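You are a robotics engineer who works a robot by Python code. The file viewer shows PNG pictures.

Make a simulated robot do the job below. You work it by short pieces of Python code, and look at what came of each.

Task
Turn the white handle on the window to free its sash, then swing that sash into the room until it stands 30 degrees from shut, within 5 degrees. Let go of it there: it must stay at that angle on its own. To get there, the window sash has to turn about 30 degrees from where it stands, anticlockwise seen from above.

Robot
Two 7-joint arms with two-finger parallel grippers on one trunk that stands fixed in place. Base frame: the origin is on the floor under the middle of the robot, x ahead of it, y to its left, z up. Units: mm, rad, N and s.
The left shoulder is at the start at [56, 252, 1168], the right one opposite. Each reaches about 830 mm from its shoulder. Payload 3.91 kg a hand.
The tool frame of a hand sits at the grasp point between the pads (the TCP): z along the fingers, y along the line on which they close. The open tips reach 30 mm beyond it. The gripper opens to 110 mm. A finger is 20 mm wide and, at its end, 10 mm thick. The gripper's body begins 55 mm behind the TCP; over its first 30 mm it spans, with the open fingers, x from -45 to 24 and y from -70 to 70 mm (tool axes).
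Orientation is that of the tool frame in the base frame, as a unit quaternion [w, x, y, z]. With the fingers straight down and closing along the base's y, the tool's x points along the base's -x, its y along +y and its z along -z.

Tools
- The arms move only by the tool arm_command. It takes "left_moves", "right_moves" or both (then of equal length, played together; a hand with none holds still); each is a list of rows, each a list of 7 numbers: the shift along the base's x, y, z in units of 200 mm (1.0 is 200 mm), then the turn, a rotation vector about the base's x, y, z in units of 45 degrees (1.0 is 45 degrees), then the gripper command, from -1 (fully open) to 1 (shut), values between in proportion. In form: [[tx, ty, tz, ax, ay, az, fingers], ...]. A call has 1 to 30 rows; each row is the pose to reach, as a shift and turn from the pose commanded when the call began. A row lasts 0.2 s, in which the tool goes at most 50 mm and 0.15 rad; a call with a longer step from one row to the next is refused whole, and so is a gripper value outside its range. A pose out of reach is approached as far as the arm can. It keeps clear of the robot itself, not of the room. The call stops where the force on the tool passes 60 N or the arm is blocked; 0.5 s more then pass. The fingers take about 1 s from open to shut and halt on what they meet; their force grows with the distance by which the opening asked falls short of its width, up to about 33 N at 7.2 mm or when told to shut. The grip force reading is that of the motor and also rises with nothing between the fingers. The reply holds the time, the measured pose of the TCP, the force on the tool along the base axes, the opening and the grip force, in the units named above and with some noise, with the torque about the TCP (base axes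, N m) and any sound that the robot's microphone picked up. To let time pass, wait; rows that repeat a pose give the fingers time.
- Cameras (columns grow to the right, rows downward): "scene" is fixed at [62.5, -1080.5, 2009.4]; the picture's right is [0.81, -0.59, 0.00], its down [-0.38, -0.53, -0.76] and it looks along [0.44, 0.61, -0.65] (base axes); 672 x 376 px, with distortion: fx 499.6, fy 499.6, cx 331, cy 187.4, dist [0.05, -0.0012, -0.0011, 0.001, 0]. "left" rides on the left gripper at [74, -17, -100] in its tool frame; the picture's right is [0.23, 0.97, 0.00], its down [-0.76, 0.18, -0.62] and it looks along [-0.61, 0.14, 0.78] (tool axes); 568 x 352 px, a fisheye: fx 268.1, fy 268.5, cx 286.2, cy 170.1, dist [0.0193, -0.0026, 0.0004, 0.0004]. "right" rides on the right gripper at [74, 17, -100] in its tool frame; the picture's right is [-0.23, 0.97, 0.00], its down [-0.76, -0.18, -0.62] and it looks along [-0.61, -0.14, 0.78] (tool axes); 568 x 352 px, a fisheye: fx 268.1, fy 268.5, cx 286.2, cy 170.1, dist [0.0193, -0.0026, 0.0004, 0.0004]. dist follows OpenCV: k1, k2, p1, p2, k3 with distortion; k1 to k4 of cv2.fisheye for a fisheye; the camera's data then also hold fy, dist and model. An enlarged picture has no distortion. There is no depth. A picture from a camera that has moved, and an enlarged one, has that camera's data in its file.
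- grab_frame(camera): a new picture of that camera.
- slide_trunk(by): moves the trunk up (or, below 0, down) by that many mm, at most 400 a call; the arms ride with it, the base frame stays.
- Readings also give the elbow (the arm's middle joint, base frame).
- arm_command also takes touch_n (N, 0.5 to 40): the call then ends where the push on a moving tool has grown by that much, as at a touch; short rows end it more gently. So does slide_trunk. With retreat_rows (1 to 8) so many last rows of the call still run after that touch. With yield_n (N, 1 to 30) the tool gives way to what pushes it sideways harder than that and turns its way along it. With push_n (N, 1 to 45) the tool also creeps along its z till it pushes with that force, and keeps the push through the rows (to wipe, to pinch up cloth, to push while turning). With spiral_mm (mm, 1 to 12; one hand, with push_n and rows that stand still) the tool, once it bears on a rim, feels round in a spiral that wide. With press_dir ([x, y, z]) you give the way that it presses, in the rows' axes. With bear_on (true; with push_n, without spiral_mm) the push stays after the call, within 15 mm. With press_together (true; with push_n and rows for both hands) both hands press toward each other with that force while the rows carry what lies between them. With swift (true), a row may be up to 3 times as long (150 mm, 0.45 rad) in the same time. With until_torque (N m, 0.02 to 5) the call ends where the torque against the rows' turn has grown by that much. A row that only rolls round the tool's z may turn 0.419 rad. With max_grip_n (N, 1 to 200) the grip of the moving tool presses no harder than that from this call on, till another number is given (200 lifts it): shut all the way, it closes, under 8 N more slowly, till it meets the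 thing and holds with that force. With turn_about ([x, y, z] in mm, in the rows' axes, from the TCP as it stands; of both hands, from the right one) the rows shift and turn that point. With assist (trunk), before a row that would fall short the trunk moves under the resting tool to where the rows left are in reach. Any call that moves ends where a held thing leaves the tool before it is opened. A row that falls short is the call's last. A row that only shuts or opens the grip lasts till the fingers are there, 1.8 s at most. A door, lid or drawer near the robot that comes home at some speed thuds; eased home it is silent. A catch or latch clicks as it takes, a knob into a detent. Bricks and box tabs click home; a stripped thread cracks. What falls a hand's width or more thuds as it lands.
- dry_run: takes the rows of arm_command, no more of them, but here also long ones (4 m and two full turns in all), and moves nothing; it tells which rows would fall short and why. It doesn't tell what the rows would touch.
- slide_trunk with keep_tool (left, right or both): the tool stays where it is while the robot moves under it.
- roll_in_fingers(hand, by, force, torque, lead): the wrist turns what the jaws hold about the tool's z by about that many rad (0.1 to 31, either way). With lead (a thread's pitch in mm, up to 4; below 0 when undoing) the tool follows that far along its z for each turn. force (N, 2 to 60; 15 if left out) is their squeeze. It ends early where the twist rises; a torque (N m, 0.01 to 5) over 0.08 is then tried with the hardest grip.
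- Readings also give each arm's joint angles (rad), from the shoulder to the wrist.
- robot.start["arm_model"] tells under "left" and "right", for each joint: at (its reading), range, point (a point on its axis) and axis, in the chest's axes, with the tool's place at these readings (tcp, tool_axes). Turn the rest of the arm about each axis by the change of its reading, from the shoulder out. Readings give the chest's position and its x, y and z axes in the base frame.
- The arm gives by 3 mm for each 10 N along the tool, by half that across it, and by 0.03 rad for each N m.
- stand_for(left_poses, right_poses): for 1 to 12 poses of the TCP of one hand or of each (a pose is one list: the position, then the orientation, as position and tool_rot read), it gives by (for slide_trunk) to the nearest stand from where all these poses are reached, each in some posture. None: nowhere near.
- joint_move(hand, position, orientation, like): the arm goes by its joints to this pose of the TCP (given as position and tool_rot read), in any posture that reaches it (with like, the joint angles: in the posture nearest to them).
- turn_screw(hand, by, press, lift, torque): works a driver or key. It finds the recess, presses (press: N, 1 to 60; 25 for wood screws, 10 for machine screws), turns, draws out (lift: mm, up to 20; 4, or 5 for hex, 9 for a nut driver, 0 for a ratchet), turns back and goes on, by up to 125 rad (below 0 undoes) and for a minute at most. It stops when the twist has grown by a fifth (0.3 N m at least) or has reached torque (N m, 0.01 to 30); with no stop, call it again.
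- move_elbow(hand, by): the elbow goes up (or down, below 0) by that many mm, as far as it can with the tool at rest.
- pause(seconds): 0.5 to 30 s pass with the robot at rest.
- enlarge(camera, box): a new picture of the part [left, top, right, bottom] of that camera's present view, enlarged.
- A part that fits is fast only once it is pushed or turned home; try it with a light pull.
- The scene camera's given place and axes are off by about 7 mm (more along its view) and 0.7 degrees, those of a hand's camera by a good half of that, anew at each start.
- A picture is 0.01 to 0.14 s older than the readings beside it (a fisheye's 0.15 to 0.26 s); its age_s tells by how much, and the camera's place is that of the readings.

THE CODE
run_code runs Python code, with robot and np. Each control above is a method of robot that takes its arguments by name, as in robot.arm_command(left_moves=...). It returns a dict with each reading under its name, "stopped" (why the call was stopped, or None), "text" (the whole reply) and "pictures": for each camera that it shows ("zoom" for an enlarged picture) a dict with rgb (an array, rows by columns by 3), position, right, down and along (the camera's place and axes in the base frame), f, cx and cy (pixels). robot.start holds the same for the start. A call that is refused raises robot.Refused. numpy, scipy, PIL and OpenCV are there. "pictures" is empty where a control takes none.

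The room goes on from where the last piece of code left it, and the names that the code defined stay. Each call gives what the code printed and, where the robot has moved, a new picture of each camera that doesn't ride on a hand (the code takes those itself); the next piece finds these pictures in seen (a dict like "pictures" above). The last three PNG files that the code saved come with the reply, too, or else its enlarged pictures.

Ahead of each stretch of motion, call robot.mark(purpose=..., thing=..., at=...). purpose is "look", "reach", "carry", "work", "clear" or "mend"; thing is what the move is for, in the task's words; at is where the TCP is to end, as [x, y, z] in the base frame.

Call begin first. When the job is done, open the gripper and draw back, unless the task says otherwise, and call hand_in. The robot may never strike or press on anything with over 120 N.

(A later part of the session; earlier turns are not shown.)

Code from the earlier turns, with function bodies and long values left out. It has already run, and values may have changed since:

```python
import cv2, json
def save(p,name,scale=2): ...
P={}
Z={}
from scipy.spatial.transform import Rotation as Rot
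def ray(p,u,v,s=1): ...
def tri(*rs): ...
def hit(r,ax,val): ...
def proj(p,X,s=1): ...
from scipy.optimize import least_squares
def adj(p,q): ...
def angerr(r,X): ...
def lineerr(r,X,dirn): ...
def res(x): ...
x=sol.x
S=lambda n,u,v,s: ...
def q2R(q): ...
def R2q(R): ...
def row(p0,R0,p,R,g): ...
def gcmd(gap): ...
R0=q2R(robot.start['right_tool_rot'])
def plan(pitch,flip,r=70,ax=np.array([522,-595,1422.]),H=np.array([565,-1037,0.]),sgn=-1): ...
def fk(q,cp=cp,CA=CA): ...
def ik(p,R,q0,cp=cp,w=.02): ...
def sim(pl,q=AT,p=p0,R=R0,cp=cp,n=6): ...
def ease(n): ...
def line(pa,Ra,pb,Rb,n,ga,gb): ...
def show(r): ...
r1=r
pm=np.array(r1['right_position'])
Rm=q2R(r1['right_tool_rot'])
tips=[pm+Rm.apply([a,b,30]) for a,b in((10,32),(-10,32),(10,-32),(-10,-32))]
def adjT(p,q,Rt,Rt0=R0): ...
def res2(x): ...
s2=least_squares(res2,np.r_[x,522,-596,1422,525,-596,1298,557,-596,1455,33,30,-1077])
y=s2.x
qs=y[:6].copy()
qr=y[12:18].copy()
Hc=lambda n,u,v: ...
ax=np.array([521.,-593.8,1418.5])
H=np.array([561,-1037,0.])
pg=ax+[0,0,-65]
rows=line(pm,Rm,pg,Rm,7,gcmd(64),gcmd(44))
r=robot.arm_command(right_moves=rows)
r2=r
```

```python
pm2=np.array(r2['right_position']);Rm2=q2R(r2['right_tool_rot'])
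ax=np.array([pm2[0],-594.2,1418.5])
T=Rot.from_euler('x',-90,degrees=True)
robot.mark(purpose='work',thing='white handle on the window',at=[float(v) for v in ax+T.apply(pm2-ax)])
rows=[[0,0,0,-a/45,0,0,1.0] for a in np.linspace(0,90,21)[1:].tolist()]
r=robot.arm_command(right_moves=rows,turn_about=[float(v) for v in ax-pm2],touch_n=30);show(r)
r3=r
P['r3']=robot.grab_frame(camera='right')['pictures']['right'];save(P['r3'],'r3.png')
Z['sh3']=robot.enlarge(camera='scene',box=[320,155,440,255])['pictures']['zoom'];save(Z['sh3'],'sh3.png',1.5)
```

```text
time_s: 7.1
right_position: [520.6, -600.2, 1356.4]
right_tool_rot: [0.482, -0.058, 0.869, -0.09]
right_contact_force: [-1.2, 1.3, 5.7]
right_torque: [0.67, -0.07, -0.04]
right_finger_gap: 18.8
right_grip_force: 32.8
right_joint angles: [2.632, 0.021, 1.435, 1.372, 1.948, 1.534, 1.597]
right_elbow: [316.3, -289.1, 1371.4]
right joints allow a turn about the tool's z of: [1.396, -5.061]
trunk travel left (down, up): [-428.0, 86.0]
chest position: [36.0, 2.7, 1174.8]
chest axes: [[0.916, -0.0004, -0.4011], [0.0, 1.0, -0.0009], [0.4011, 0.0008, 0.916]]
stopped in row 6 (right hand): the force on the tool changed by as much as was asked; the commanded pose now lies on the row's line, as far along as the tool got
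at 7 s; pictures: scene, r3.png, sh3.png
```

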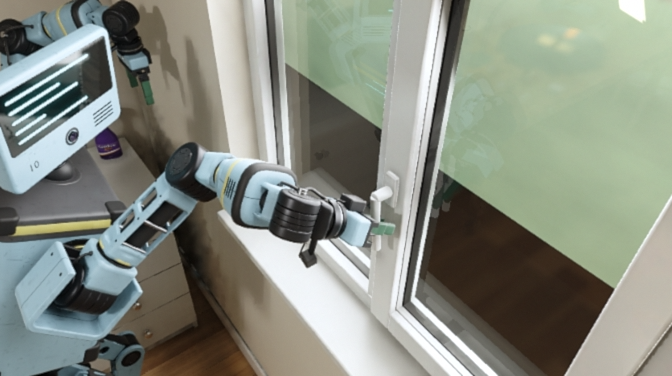

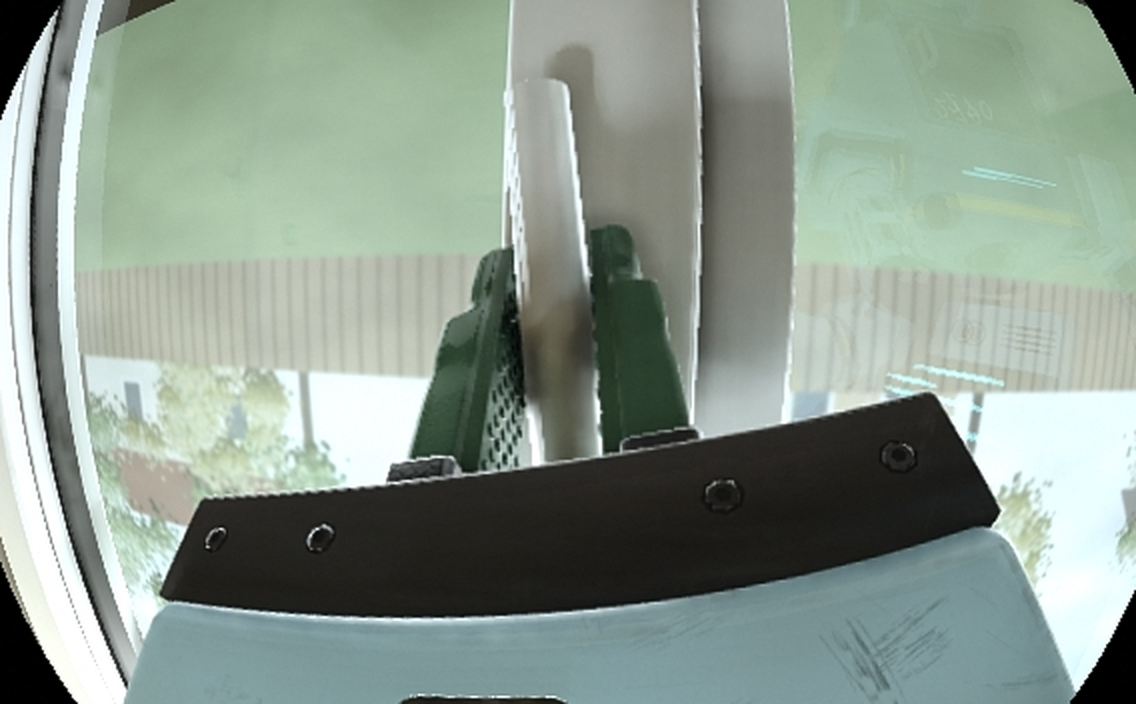

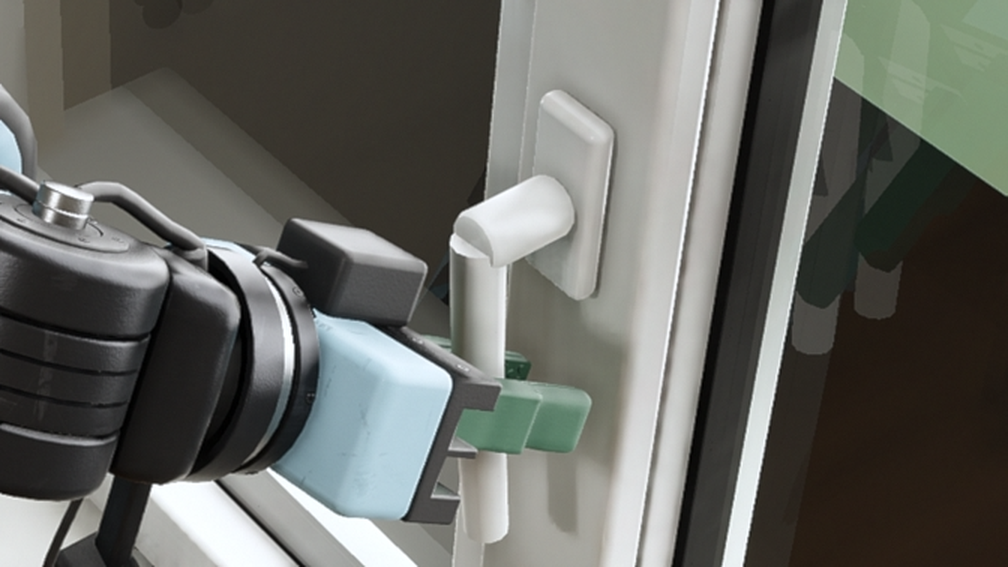

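```python
pm3=np.array(r3['right_position']);Rm3=q2R(r3['right_tool_rot'])
print(np.degrees((Rm3*Rm2.inv()).as_rotvec()))
Z['rh3']=robot.enlarge(camera='right',box=[190,5,390,235])['pictures']['zoom'];save(Z['rh3'],'rh3.png',2)
print({k:v for k,v in Z['rh3'].items() if k!='rgb'})
Z['sh3b']=robot.enlarge(camera='scene',box=[350,165,420,255])['pictures']['zoom'];save(Z['sh3b'],'sh3b.png',2)
e=hit(S('sh3',486,532,1.5),0,524);e0=hit(S('sh',764,603,2),0,524);print(e,e0)
print(np.degrees(np.arctan2(e0[1]-e[1],123)))
```

```text
[-12.33  -0.02   0.92]
{'position': array([ 397.2, -588.5, 1343.3]), 'right': array([ 0.1 ,  0.99, -0.02]), 'down': array([-0.13,  0.03,  0.99]), 'along': array([ 0.99, -0.1 ,  0.13]), 'f': 567.4, 'cx': 273.1, 'cy': 420.9, 'age_s': 0.188}
[ 524.   -607.3  1294.96] [ 524.   -593.58 1294.46]
6.365187450391998
at 7 s; pictures: rh3.png, sh3b.png
```

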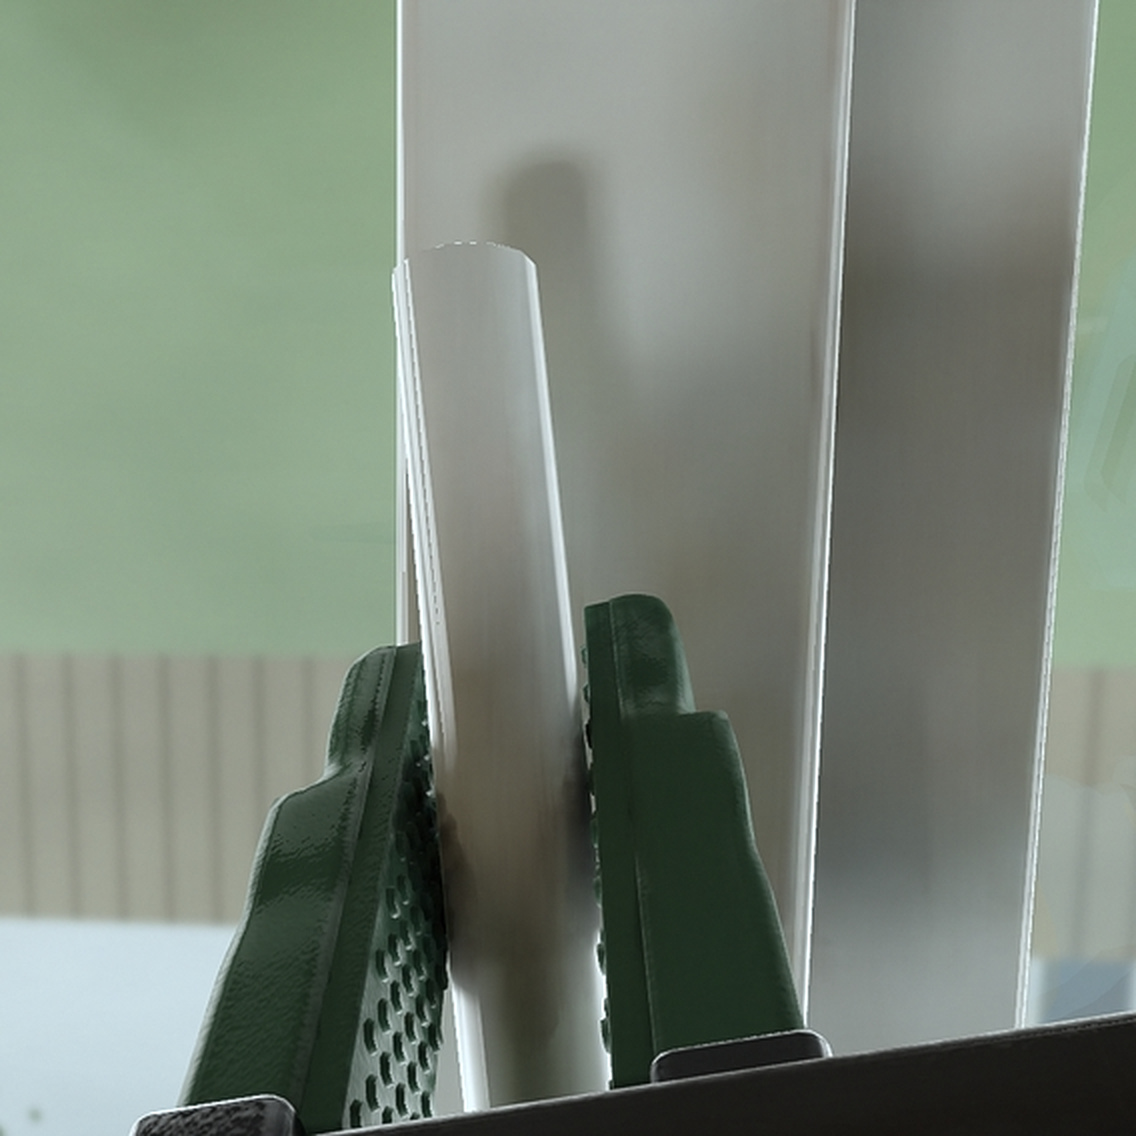

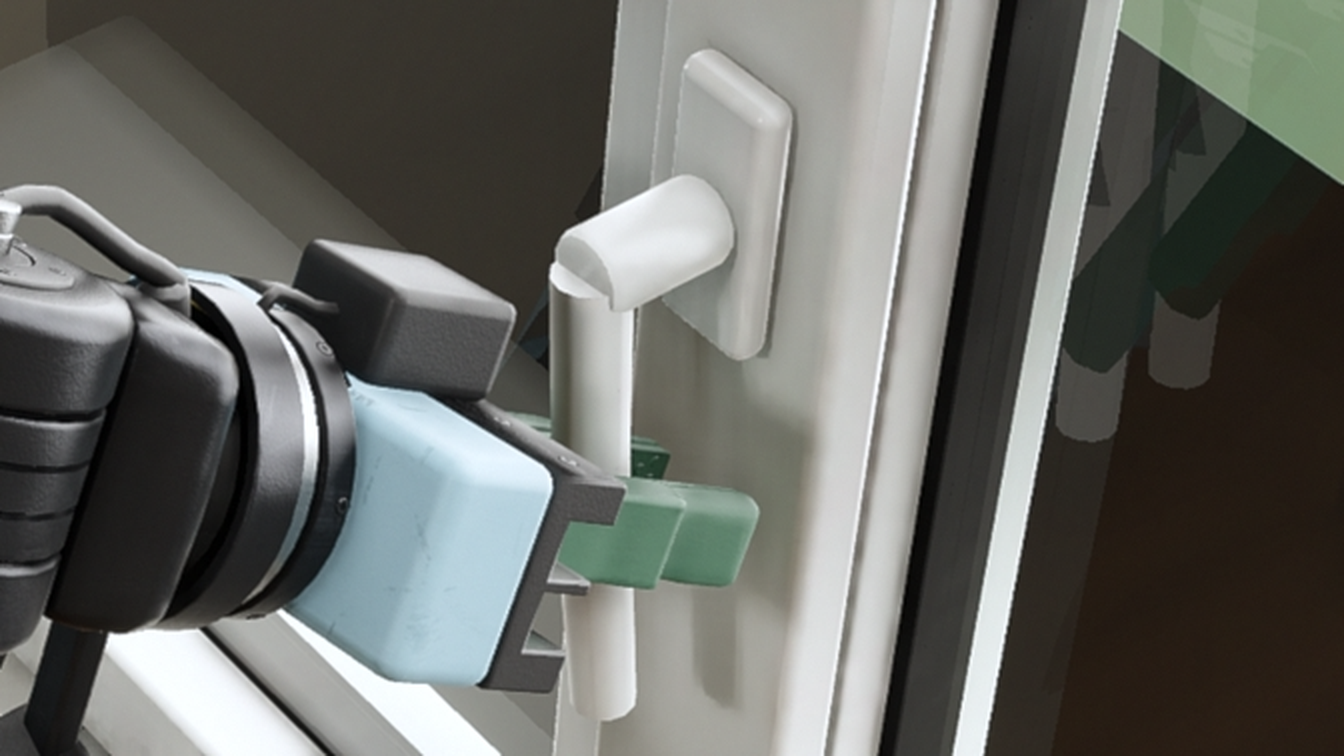

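```python
rad=64.6
def onarc(phi): return ax+Rot.from_euler('x',-phi,degrees=True).apply([0,0,-rad])
def ori(psi): return Rot.from_euler('x',-psi,degrees=True)*Rm2
def state(r):
    p=np.array(r['right_position']);R=q2R(r['right_tool_rot']);d=p-ax
    F=np.array(r['right_contact_force']);Tq=np.array(r['right_torque'])
    phi=np.degrees(np.arctan2(-d[1],-d[2]));psi=-np.degrees((R*Rm2.inv()).as_rotvec()[0])
    print('phi %.1f psi %.1f r %.1f torque about axis %.2f'%(phi,psi,np.hypot(d[1],d[2]),(np.cross(d/1000,F)+Tq)[0]))
    return p,R,phi,psi
p,R,phi,psi=state(r3)
robot.mark(purpose='work',thing='white handle on the window',at=[float(v) for v in onarc(90)])
rows=[]
for f in np.linspace(phi,36,8)[1:]:
    rows.append(row(p,R,onarc(f),ori(max(psi,f-7)),1.0))
r=robot.arm_command(right_moves=rows,touch_n=40);show(r);state(r);r4=r
Z['sh4']=robot.enlarge(camera='scene',box=[320,155,440,255])['pictures']['zoom'];save(Z['sh4'],'sh4.png',1.5)
```

```text
phi 5.5 psi 12.3 r 62.4 torque about axis 0.72
time_s: 8.9
right_position: [522.6, -620.3, 1361.8]
right_tool_rot: [0.464, -0.13, 0.851, -0.21]
right_contact_force: [-11.1, 31.5, -18.7]
right_torque: [0.63, 0.13, 0.02]
right_finger_gap: 17.6
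right_grip_force: 32.6
right_joint angles: [2.58, 0.019, 1.377, 1.386, 2.004, 1.436, 1.37]
right_elbow: [326.7, -287.8, 1356.8]
right joints allow a turn about the tool's z of: [1.745, -4.887]
trunk travel left (down, up): [-428.0, 86.0]
chest position: [36.7, 4.2, 1175.5]
chest axes: [[0.916, -0.0013, -0.4011], [0.0, 1.0, -0.0032], [0.4011, 0.0029, 0.916]]
phi 24.7 psi 28.6 r 62.4 torque about axis 2.90
at 9 s; pictures: scene, sh4.png
```

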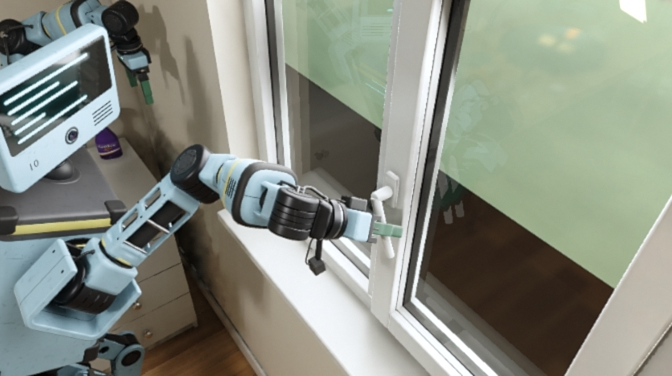

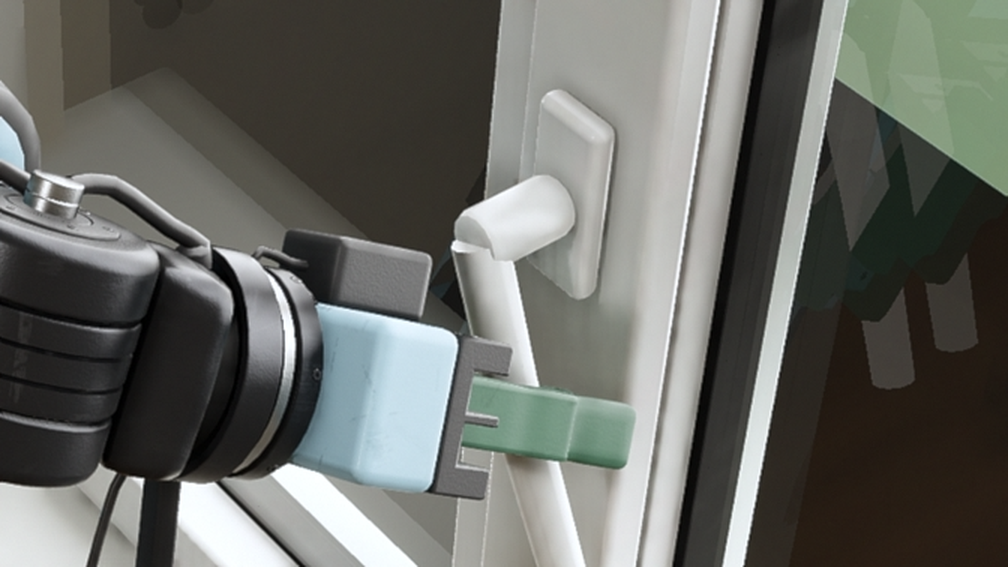

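```python
pc_,Rc_=onarc(36),ori(29)
rows=[]
for s in np.linspace(0,1,13)[1:]:
    rows.append(row(pc_,Rc_,onarc(36+54*s)+np.array([-2,1.5,0])*min(1,3*s),ori(29+59.5*s),1.0))
r=robot.arm_command(right_moves=rows);show(r);state(r);r5=r
Z['sh5']=robot.enlarge(camera='scene',box=[330,155,450,255])['pictures']['zoom'];save(Z['sh5'],'sh5.png',1.5)
P['r5']=robot.grab_frame(camera='right')['pictures']['right'];save(P['r5'],'r5.png')
```

```text
time_s: 11.7
right_position: [521.7, -654.4, 1406.5]
right_tool_rot: [0.348, -0.337, 0.638, -0.598]
right_contact_force: [-8.8, 15.8, -24.9]
right_torque: [1.23, 0.07, 0.01]
right_finger_gap: 19.4
right_grip_force: 33.5
right_joint angles: [2.347, -0.031, 1.201, 1.571, 2.545, 1.168, 0.45]
right_elbow: [362.6, -269.0, 1296.4]
right joints allow a turn about the tool's z of: [3.142, -3.84]
trunk travel left (down, up): [-428.0, 86.0]
chest position: [36.0, 0.3, 1175.6]
chest axes: [[0.9157, -0.0003, -0.4018], [0.0, 1.0, -0.0006], [0.4018, 0.0006, 0.9157]]
phi 78.7 psi 86.8 r 61.4 torque about axis 2.92
at 12 s; pictures: scene, sh5.png, r5.png
```

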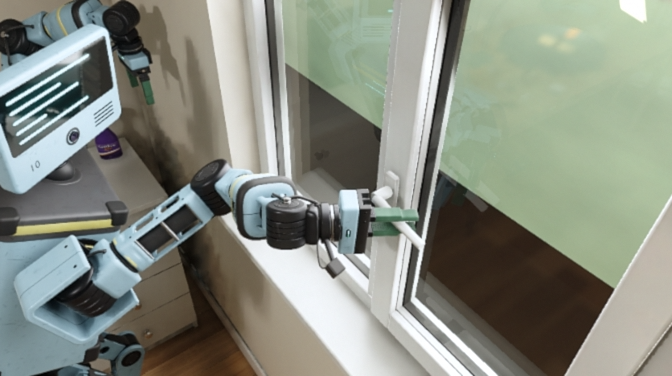

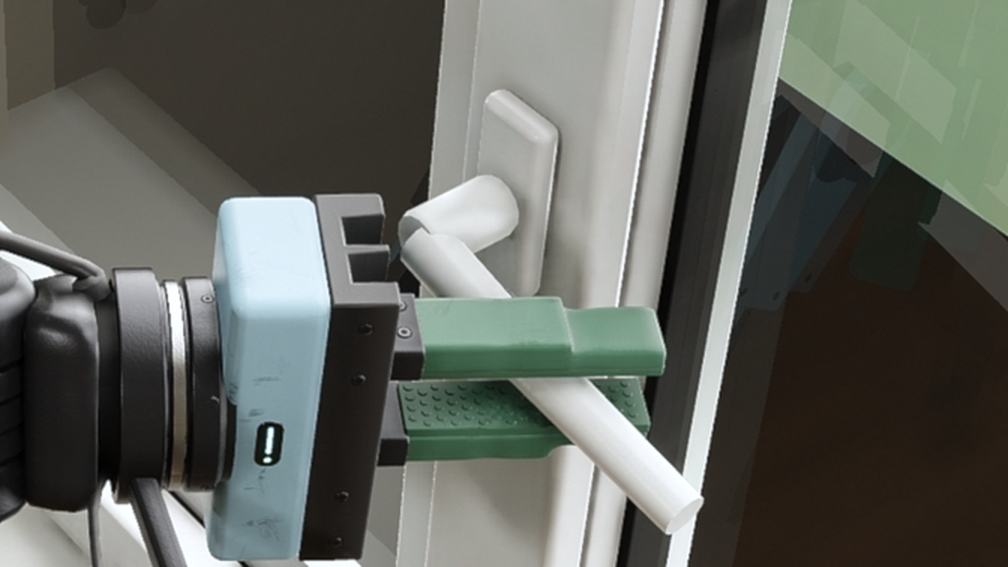

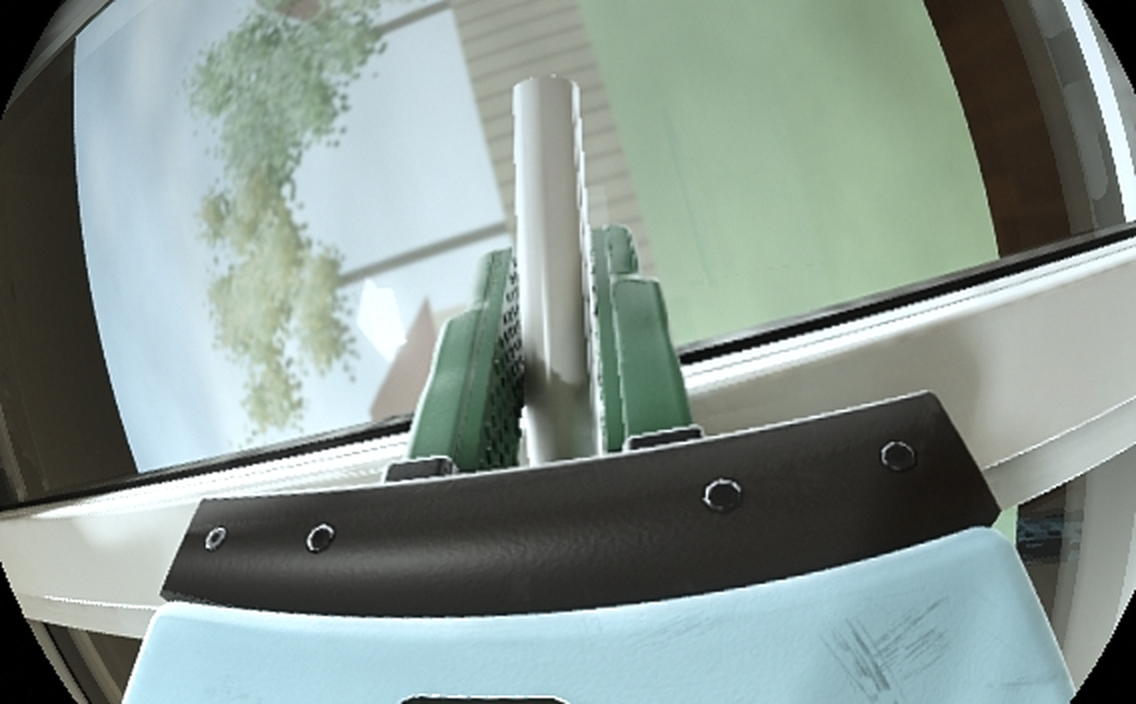

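```python
e=hit(S('sh5',685,515,1.5),0,524);print(e,np.degrees(np.arctan2(-(e[1]+593.6),-(e[2]-1418.2))))
rows=[[-1.5*s/200,1.5*s/200,14.5*s/200,-6*s/45,0,0,1.0] for s in (.28,.56,.82,1.)]
r=robot.arm_command(right_moves=rows);show(r);state(r);r6=r
Z['sh6']=robot.enlarge(camera='scene',box=[330,155,450,255])['pictures']['zoom'];save(Z['sh6'],'sh6.png',1.5)
```

```text
[ 524.   -712.09 1394.31] 78.60206738081479
time_s: 12.9
right_position: [521.1, -656.6, 1415.8]
right_tool_rot: [-0.326, 0.359, -0.603, 0.633]
right_contact_force: [-6.8, 13.2, -32.9]
right_torque: [0.83, 0.1, -0.13]
right_finger_gap: 18.9
right_grip_force: 33.3
right_joint angles: [2.323, -0.021, 1.171, 1.574, 2.618, 1.162, 0.351]
right_elbow: [367.2, -271.9, 1286.8]
right joints allow a turn about the tool's z of: [3.316, -3.665]
trunk travel left (down, up): [-428.0, 86.0]
chest position: [38.1, -0.8, 1176.5]
chest axes: [[0.9154, 0.0002, -0.4025], [0.0, 1.0, 0.0005], [0.4025, -0.0004, 0.9154]]
phi 87.5 psi 93.5 r 62.5 torque about axis 2.92
at 13 s; pictures: scene, sh6.png
```

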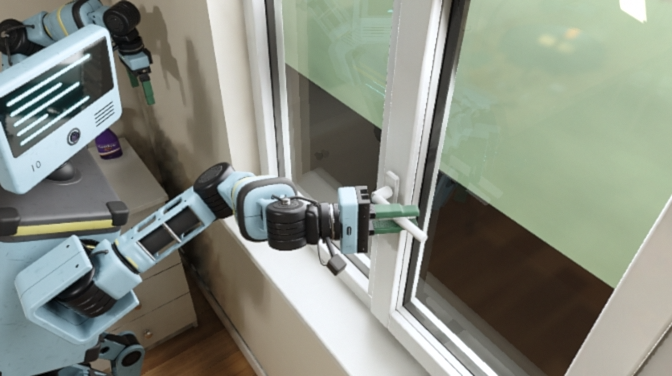

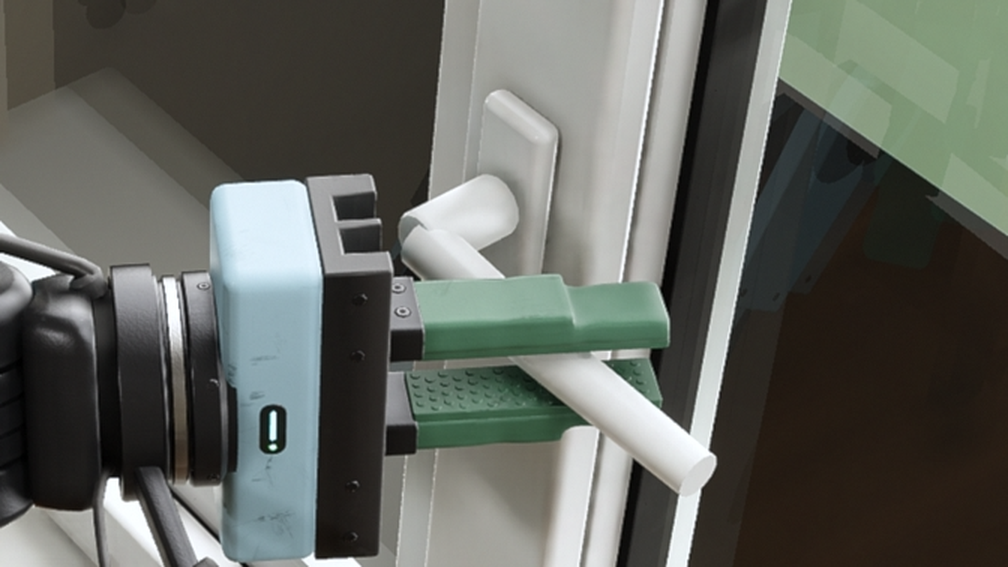

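```python
e=hit(S('sh6',698,476,1.5),0,524);print(e,np.degrees(np.arctan2(-(e[1]+593.6),-(e[2]-1418.2))))
p6=np.array(r6['right_position'])
T=Rot.from_euler('z',30,degrees=True)
robot.mark(purpose='work',thing='window sash',at=[float(v) for v in H+T.apply(p6-H)])
rows=[[-1*s/200,1*s/200,-13*s/200,7*s/45,0,0,1.0] for s in (.5,1.)]
r=robot.arm_command(right_moves=rows);show(r);p7,R7,_,_=state(r);r7=r
if np.linalg.norm(r['right_contact_force'])<15:
    hv=H-p7;hv[2]=0
    rows=[[0,0,0,0,0,a/45,1.0] for a in (.5,1.2,1.9,2.6,3.3,4.)]
    r=robot.arm_command(right_moves=rows,turn_about=[float(v) for v in hv],touch_n=32);show(r);r8=r
Z['sh8']=robot.enlarge(camera='scene',box=[300,155,460,345])['pictures']['zoom'];save(Z['sh8'],'sh8.png',1.5)
```

```text
[ 524.   -714.19 1412.46] 87.27560119335321
time_s: 13.7
right_position: [520.9, -657.1, 1415.5]
right_tool_rot: [0.347, -0.337, 0.629, -0.609]
right_contact_force: [1.1, 1.3, -4.8]
right_torque: [0.36, 0.02, 0.16]
right_finger_gap: 16.7
right_grip_force: 33.1
right_joint angles: [2.351, -0.024, 1.189, 1.559, 2.56, 1.159, 0.438]
right_elbow: [363.0, -271.4, 1299.3]
right joints allow a turn about the tool's z of: [3.142, -3.84]
trunk travel left (down, up): [-428.0, 86.0]
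chest position: [36.4, -0.9, 1175.7]
chest axes: [[0.916, 0.0001, -0.4013], [0.0, 1.0, 0.0002], [0.4013, -0.0002, 0.916]]
phi 87.3 psi 88.2 r 63.0 torque about axis 0.67
time_s: 15.3
right_position: [495.8, -660.8, 1415.4]
right_tool_rot: [0.367, -0.358, 0.616, -0.598]
right_contact_force: [0.0, -1.6, -0.6]
right_torque: [0.4, 0.03, 0.0]
right_finger_gap: 16.7
right_grip_force: 33.2
right_joint angles: [2.386, 0.01, 1.194, 1.604, 2.588, 1.293, 0.37]
right_elbow: [357.0, -283.1, 1307.1]
right joints allow a turn about the tool's z of: [3.142, -3.665]
trunk travel left (down, up): [-428.0, 86.0]
chest position: [36.5, -1.1, 1175.5]
chest axes: [[0.9157, 0.0002, -0.4018], [0.0, 1.0, 0.0004], [0.4018, -0.0004, 0.9157]]
at 15 s; pictures: scene, sh8.png
```

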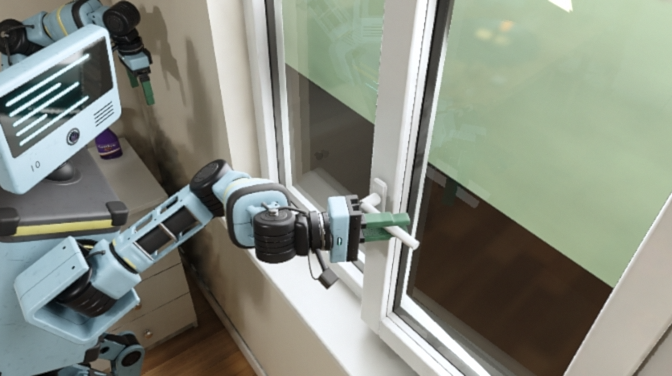

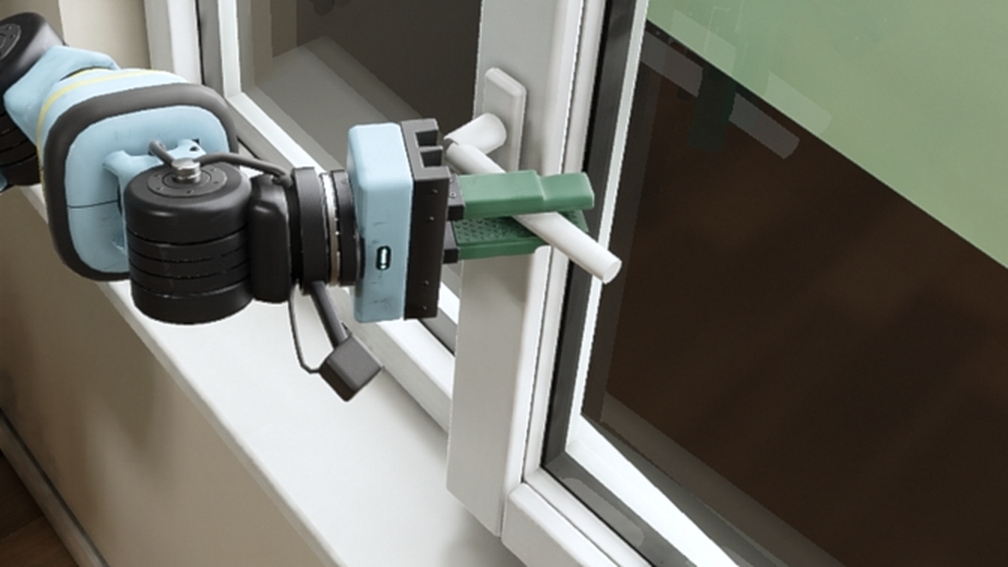

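```python
def sang(p):
    a=p7-H;b=np.array(p)-H
    return np.degrees(np.arctan2(b[1],b[0])-np.arctan2(a[1],a[0])),np.hypot(*b[:2])-np.hypot(*a[:2])
p8=np.array(r8['right_position']);R8=q2R(r8['right_tool_rot'])
a0=sang(p8)[0];print(sang(p8))
rows=[]
for s in ease(18):
    T=Rot.from_euler('z',(30.1-a0)*s,degrees=True)
    rows.append(row(p8,R8,H+T.apply(p8-H),T*Rot.from_euler('x',1.2*min(1,3*s),degrees=True)*R8,1.0))
d=robot.dry_run(right_moves=rows);print(d['text'])
if 'would fall short' not in d['text']:
    r=robot.arm_command(right_moves=rows);show(r);r9=r;print(sang(r['right_position']))
    P['r9']=robot.grab_frame(camera='right')['pictures']['right'];save(P['r9'],'r9.png')
    P['s9']=robot.grab_frame(camera='scene')['pictures']['scene'];save(P['s9'],'s9.png')
```

```text
(np.float64(3.8068889438484073), np.float64(-0.2023255077133399))
every row is in reach
time_s: 19.2
right_position: [335.6, -730.5, 1415.4]
right_tool_rot: [0.497, -0.489, 0.52, -0.493]
right_contact_force: [4.1, -3.9, -5.2]
right_torque: [0.01, -0.11, 0.17]
right_finger_gap: 16.7
right_grip_force: 33.0
right_joint angles: [2.791, 0.494, 1.218, 1.318, 2.461, 1.944, 0.11]
right_elbow: [242.4, -434.2, 1377.8]
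right joints allow a turn about the tool's z of: [2.967, -3.142]
trunk travel left (down, up): [-428.0, 86.0]
chest position: [38.8, 0.1, 1175.6]
chest axes: [[0.9155, 0.0004, -0.4024], [0.0, 1.0, 0.001], [0.4024, -0.0009, 0.9155]]
(np.float64(30.305259154424483), np.float64(-1.5536534304218321))
at 19 s; pictures: scene, r9.png, s9.png
```

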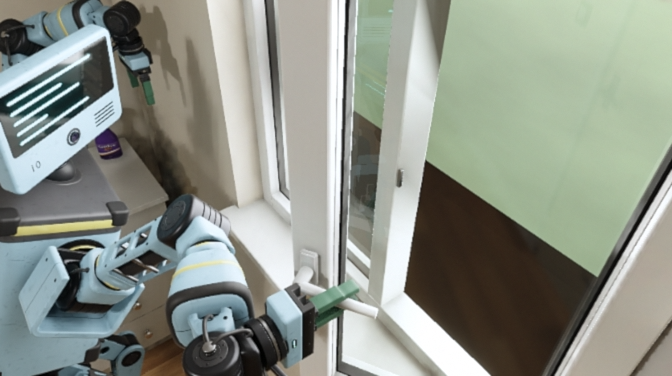

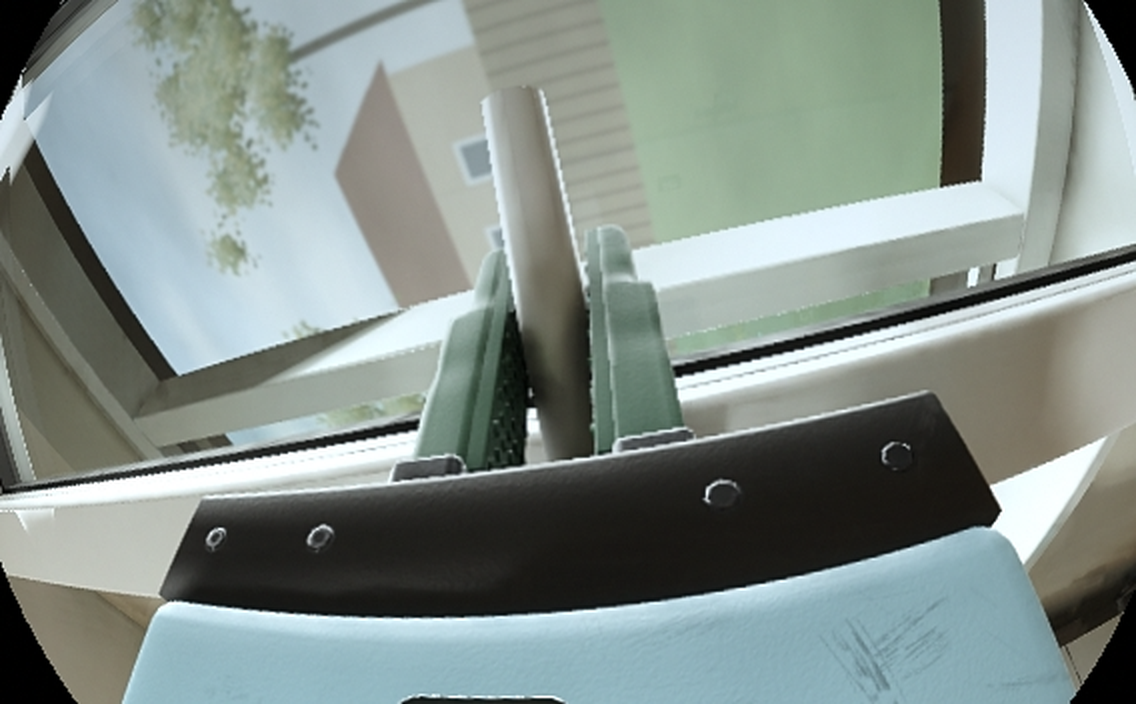

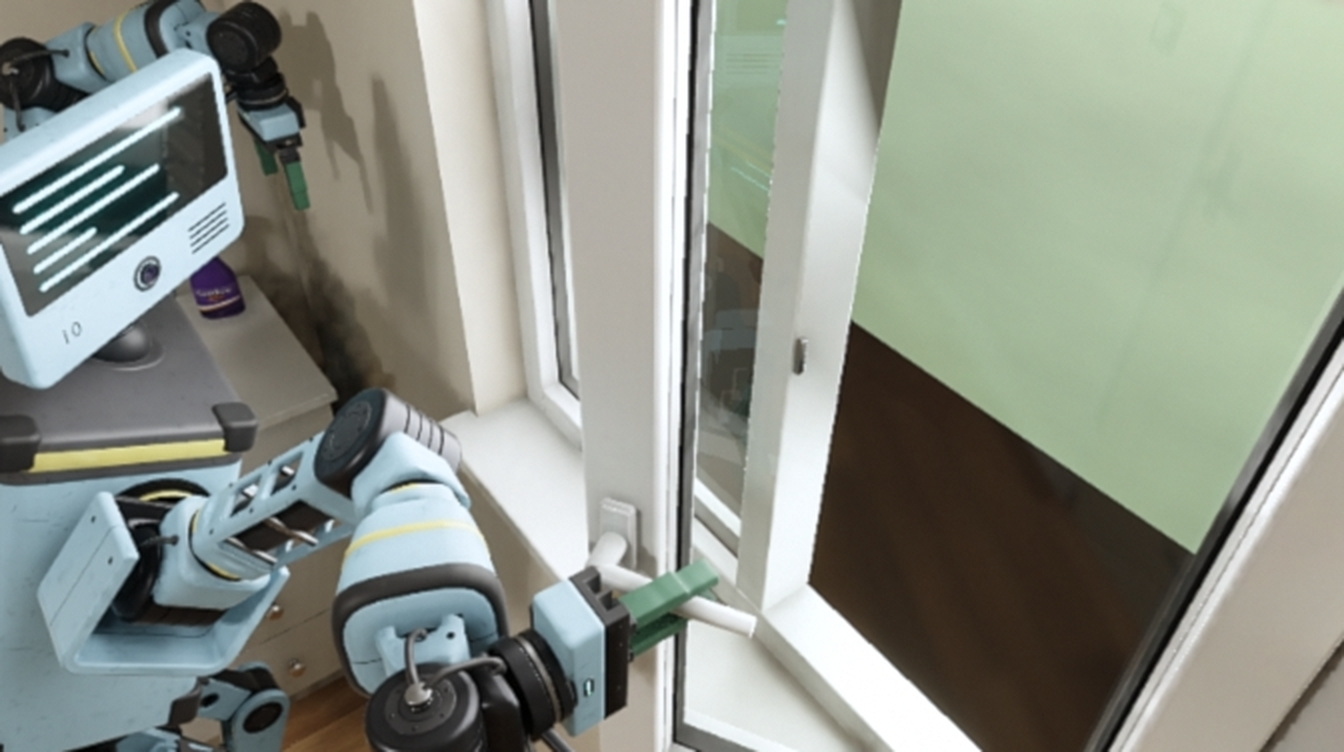

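```python
p9=np.array(r9['right_position']);R9=q2R(r9['right_tool_rot'])
def retreat(dp,yaw,n=8):
    rows=[[0,0,0,0,0,0,gcmd(60)]]
    for s in ease(n):
        rows.append(row(p9,R9,p9+np.array(dp)*s,Rot.from_euler('z',yaw*s,degrees=True)*R9,gcmd(60+50*s)))
    return rows
for dp,yaw in(([-130,50,0],-15),([-130,40,0],-22),([-140,60,0],-20),([-120,50,0],-18)):
    print(dp,yaw,robot.dry_run(right_moves=retreat(dp,yaw))['text'])
    sim([(p9+np.array(dp),Rot.from_euler('z',yaw,degrees=True)*R9)],q=np.array(r9['right_joint angles']),p=p9,R=R9)
Z['sh9']=robot.enlarge(camera='scene',box=[260,235,400,335])['pictures']['zoom'];save(Z['sh9'],'sh9.png',1.5)
```

```text
[-130, 50, 0] -15 every row is in reach
[ 205.6 -680.5 1415.4] [ 2.96  0.33  1.05  1.77  2.17  2.01 -0.1 ] elbow [ 215. -385. 1431.] err 0.0
[-130, 40, 0] -22 every row is in reach
[ 205.6 -690.5 1415.4] [2.81 0.37 0.98 1.82 2.33 2.01 0.01] elbow [ 248. -395. 1402.] err 0.0
[-140, 60, 0] -20 every row is in reach
[ 195.6 -670.5 1415.4] [ 2.91  0.3   1.    1.86  2.2   2.01 -0.08] elbow [ 230. -376. 1425.] err 0.0
[-120, 50, 0] -18 every row is in reach
[ 215.6 -680.5 1415.4] [ 2.87  0.33  1.02  1.81  2.26  2.01 -0.04] elbow [ 239. -384. 1415.] err 0.0
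at 19 s; pictures: scene, sh9.png
```

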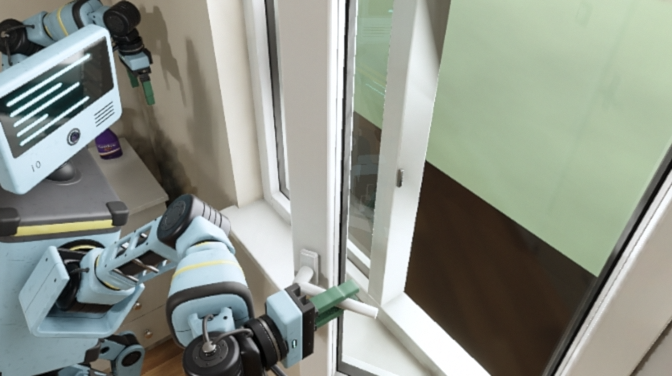

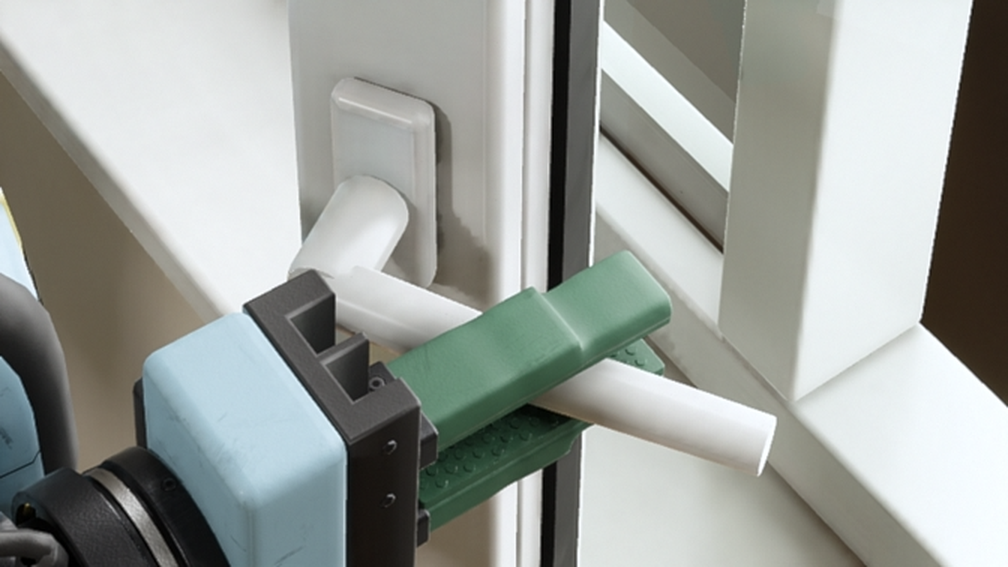

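```python
dp,yaw=[-140,50,0],-23
rows=retreat(dp,yaw)
d=robot.dry_run(right_moves=rows);print(d['text'])
if 'would fall short' in d['text']:
    dp,yaw=[-130,40,0],-22;rows=retreat(dp,yaw)
robot.mark(purpose='clear',thing='white handle on the window',at=[float(v) for v in p9+dp])
r=robot.arm_command(right_moves=rows);show(r);r10=r
Z['sh10']=robot.enlarge(camera='scene',box=[260,235,400,335])['pictures']['zoom'];save(Z['sh10'],'sh10.png',1.5)
P['r10']=robot.grab_frame(camera='right')['pictures']['right'];save(P['r10'],'r10.png')
```

```text
every row is in reach
time_s: 22.3
right_position: [193.2, -679.3, 1416.3]
right_tool_rot: [0.388, -0.373, 0.609, -0.582]
right_contact_force: [0.2, 0.1, -0.5]
right_torque: [-0.02, 0.03, 0.01]
right_finger_gap: 107.7
right_grip_force: 0.3
right_joint angles: [2.829, 0.344, 0.949, 1.864, 2.29, 2.018, -0.007]
right_elbow: [243.9, -387.2, 1409.2]
right joints allow a turn about the tool's z of: [2.967, -2.967]
trunk travel left (down, up): [-428.0, 86.0]
chest position: [37.3, -0.7, 1174.7]
chest axes: [[0.916, 0.0, -0.4012], [0.0, 1.0, 0.0], [0.4012, 0.0, 0.916]]
at 22 s; pictures: scene, sh10.png, r10.png
```

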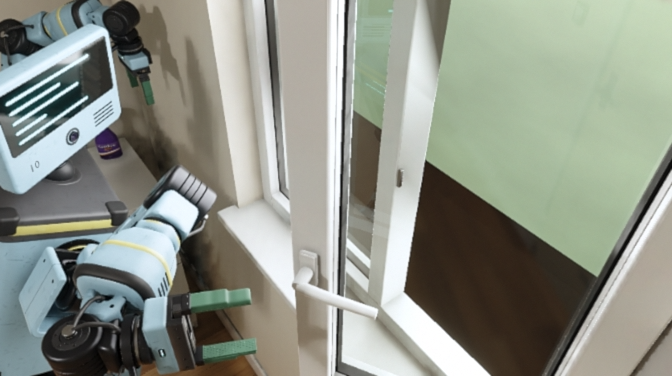

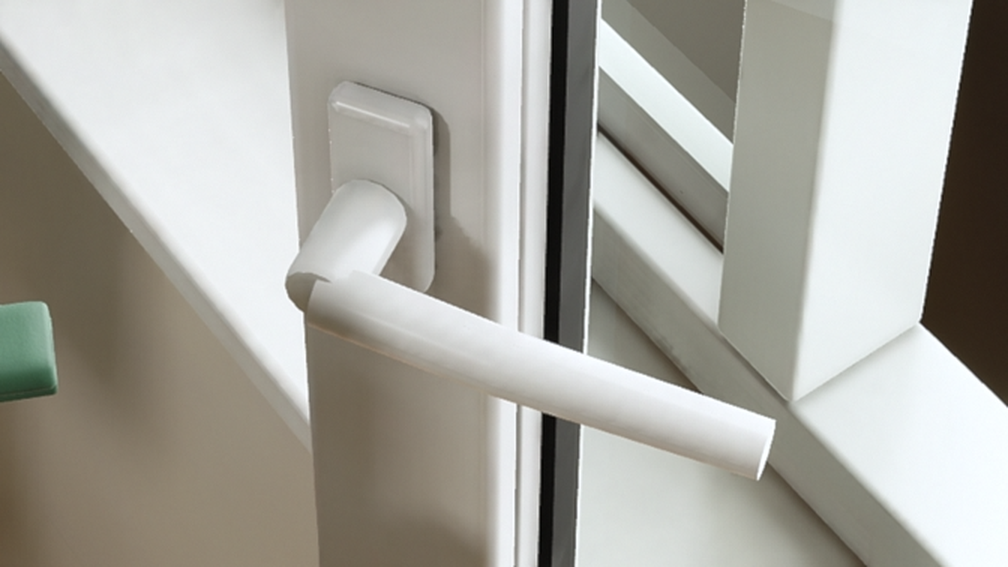

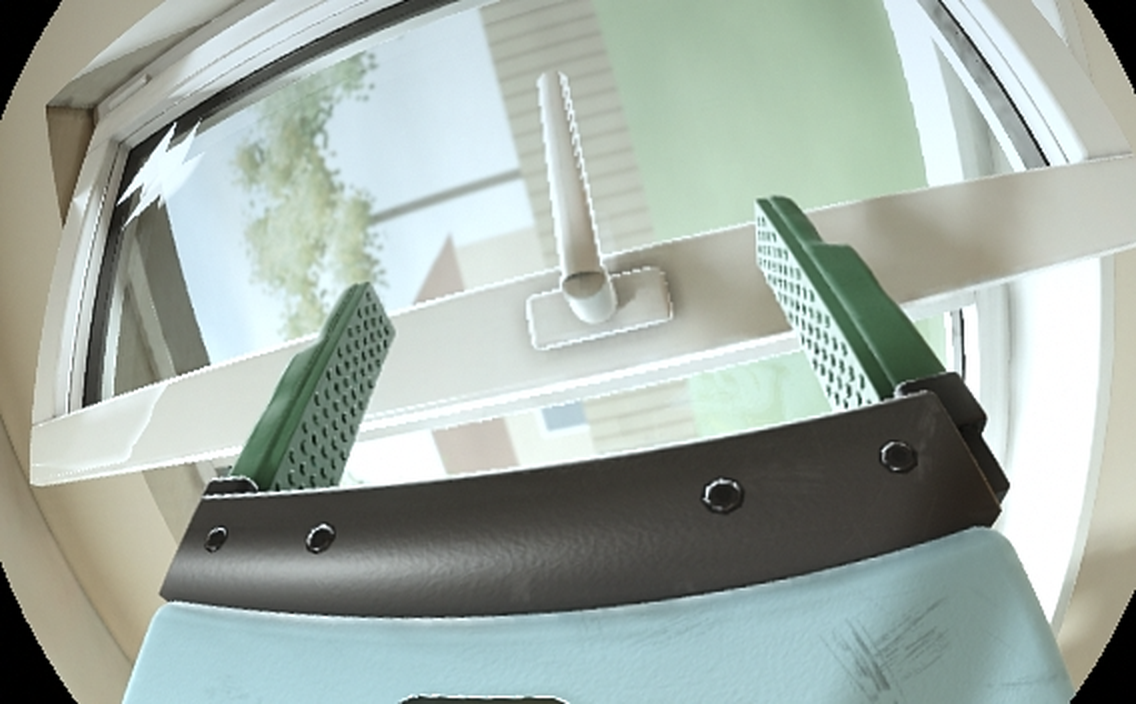

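```python
r=robot.pause(seconds=3)
Z['sh11']=robot.enlarge(camera='scene',box=[260,235,400,335])['pictures']['zoom'];save(Z['sh11'],'sh11.png',1.5)
g=lambda n:cv2.cvtColor(Z[n]['rgb'],cv2.COLOR_RGB2GRAY).astype(np.float32)[30:240,205:330]
print('shift px',cv2.phaseCorrelate(g('sh10'),g('sh11')))
R10=q2R(r10['right_tool_rot'])
N,e=tri(S('sh11',310,293,1.5),ray(adjT(P['r10'],qr,R10),584,285,2));print(N,e)
E=hit(S('sh11',765,449,1.5),2,1412.5);print(E)
ang=lambda v:np.degrees(np.arctan2(v[1],v[0]))
N0=y[24:27];E0=np.array([524,-714.2,1412.5])
print('by neck',ang(N-H)-ang(N0-H),'by lever end',ang(E-H)-ang(E0-H),'by lever direction',ang(E-N)-ang(E0-N0))
```

```text
shift px ((0.47717610678215294, -0.005178898614019545), 0.9699032367070516)
[ 299.58 -676.38 1418.35] [0.2, 0.2]
[ 366.38 -779.19 1412.5 ]
by neck 30.71370630941088 by lever end 30.50952981091625 by lever direction 31.327434678352624
at 25 s; pictures: scene, sh11.png
```

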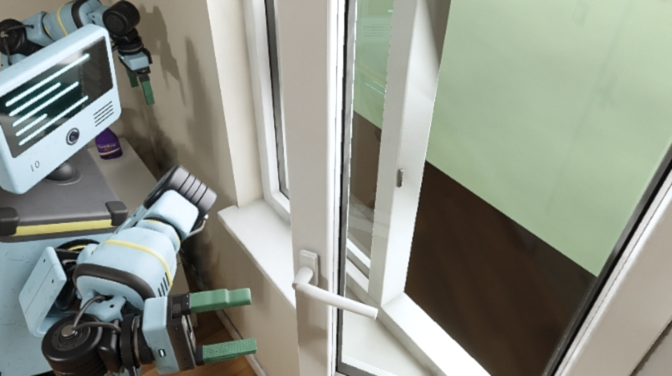

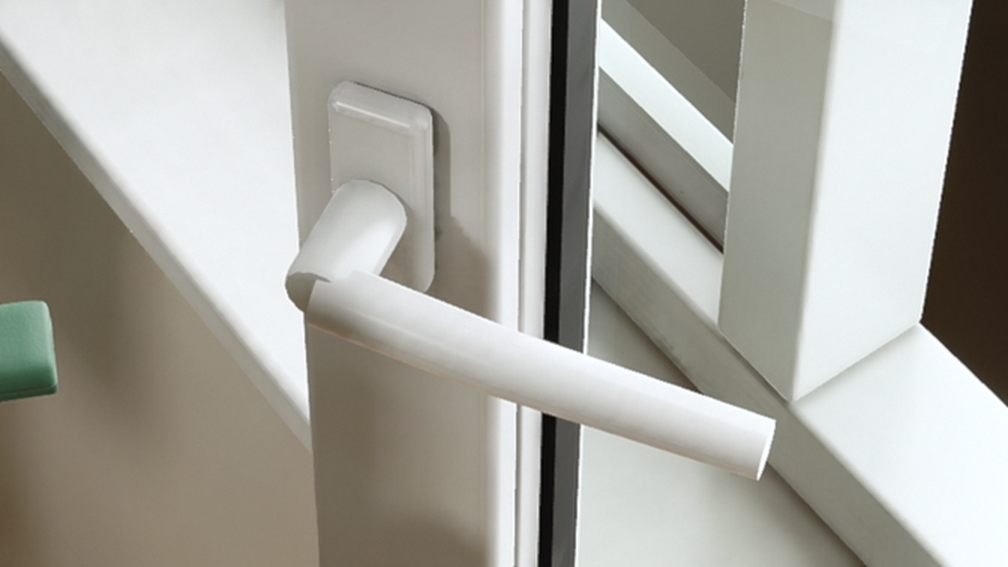

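Request:
hand_in()

```text
Handed in.
```

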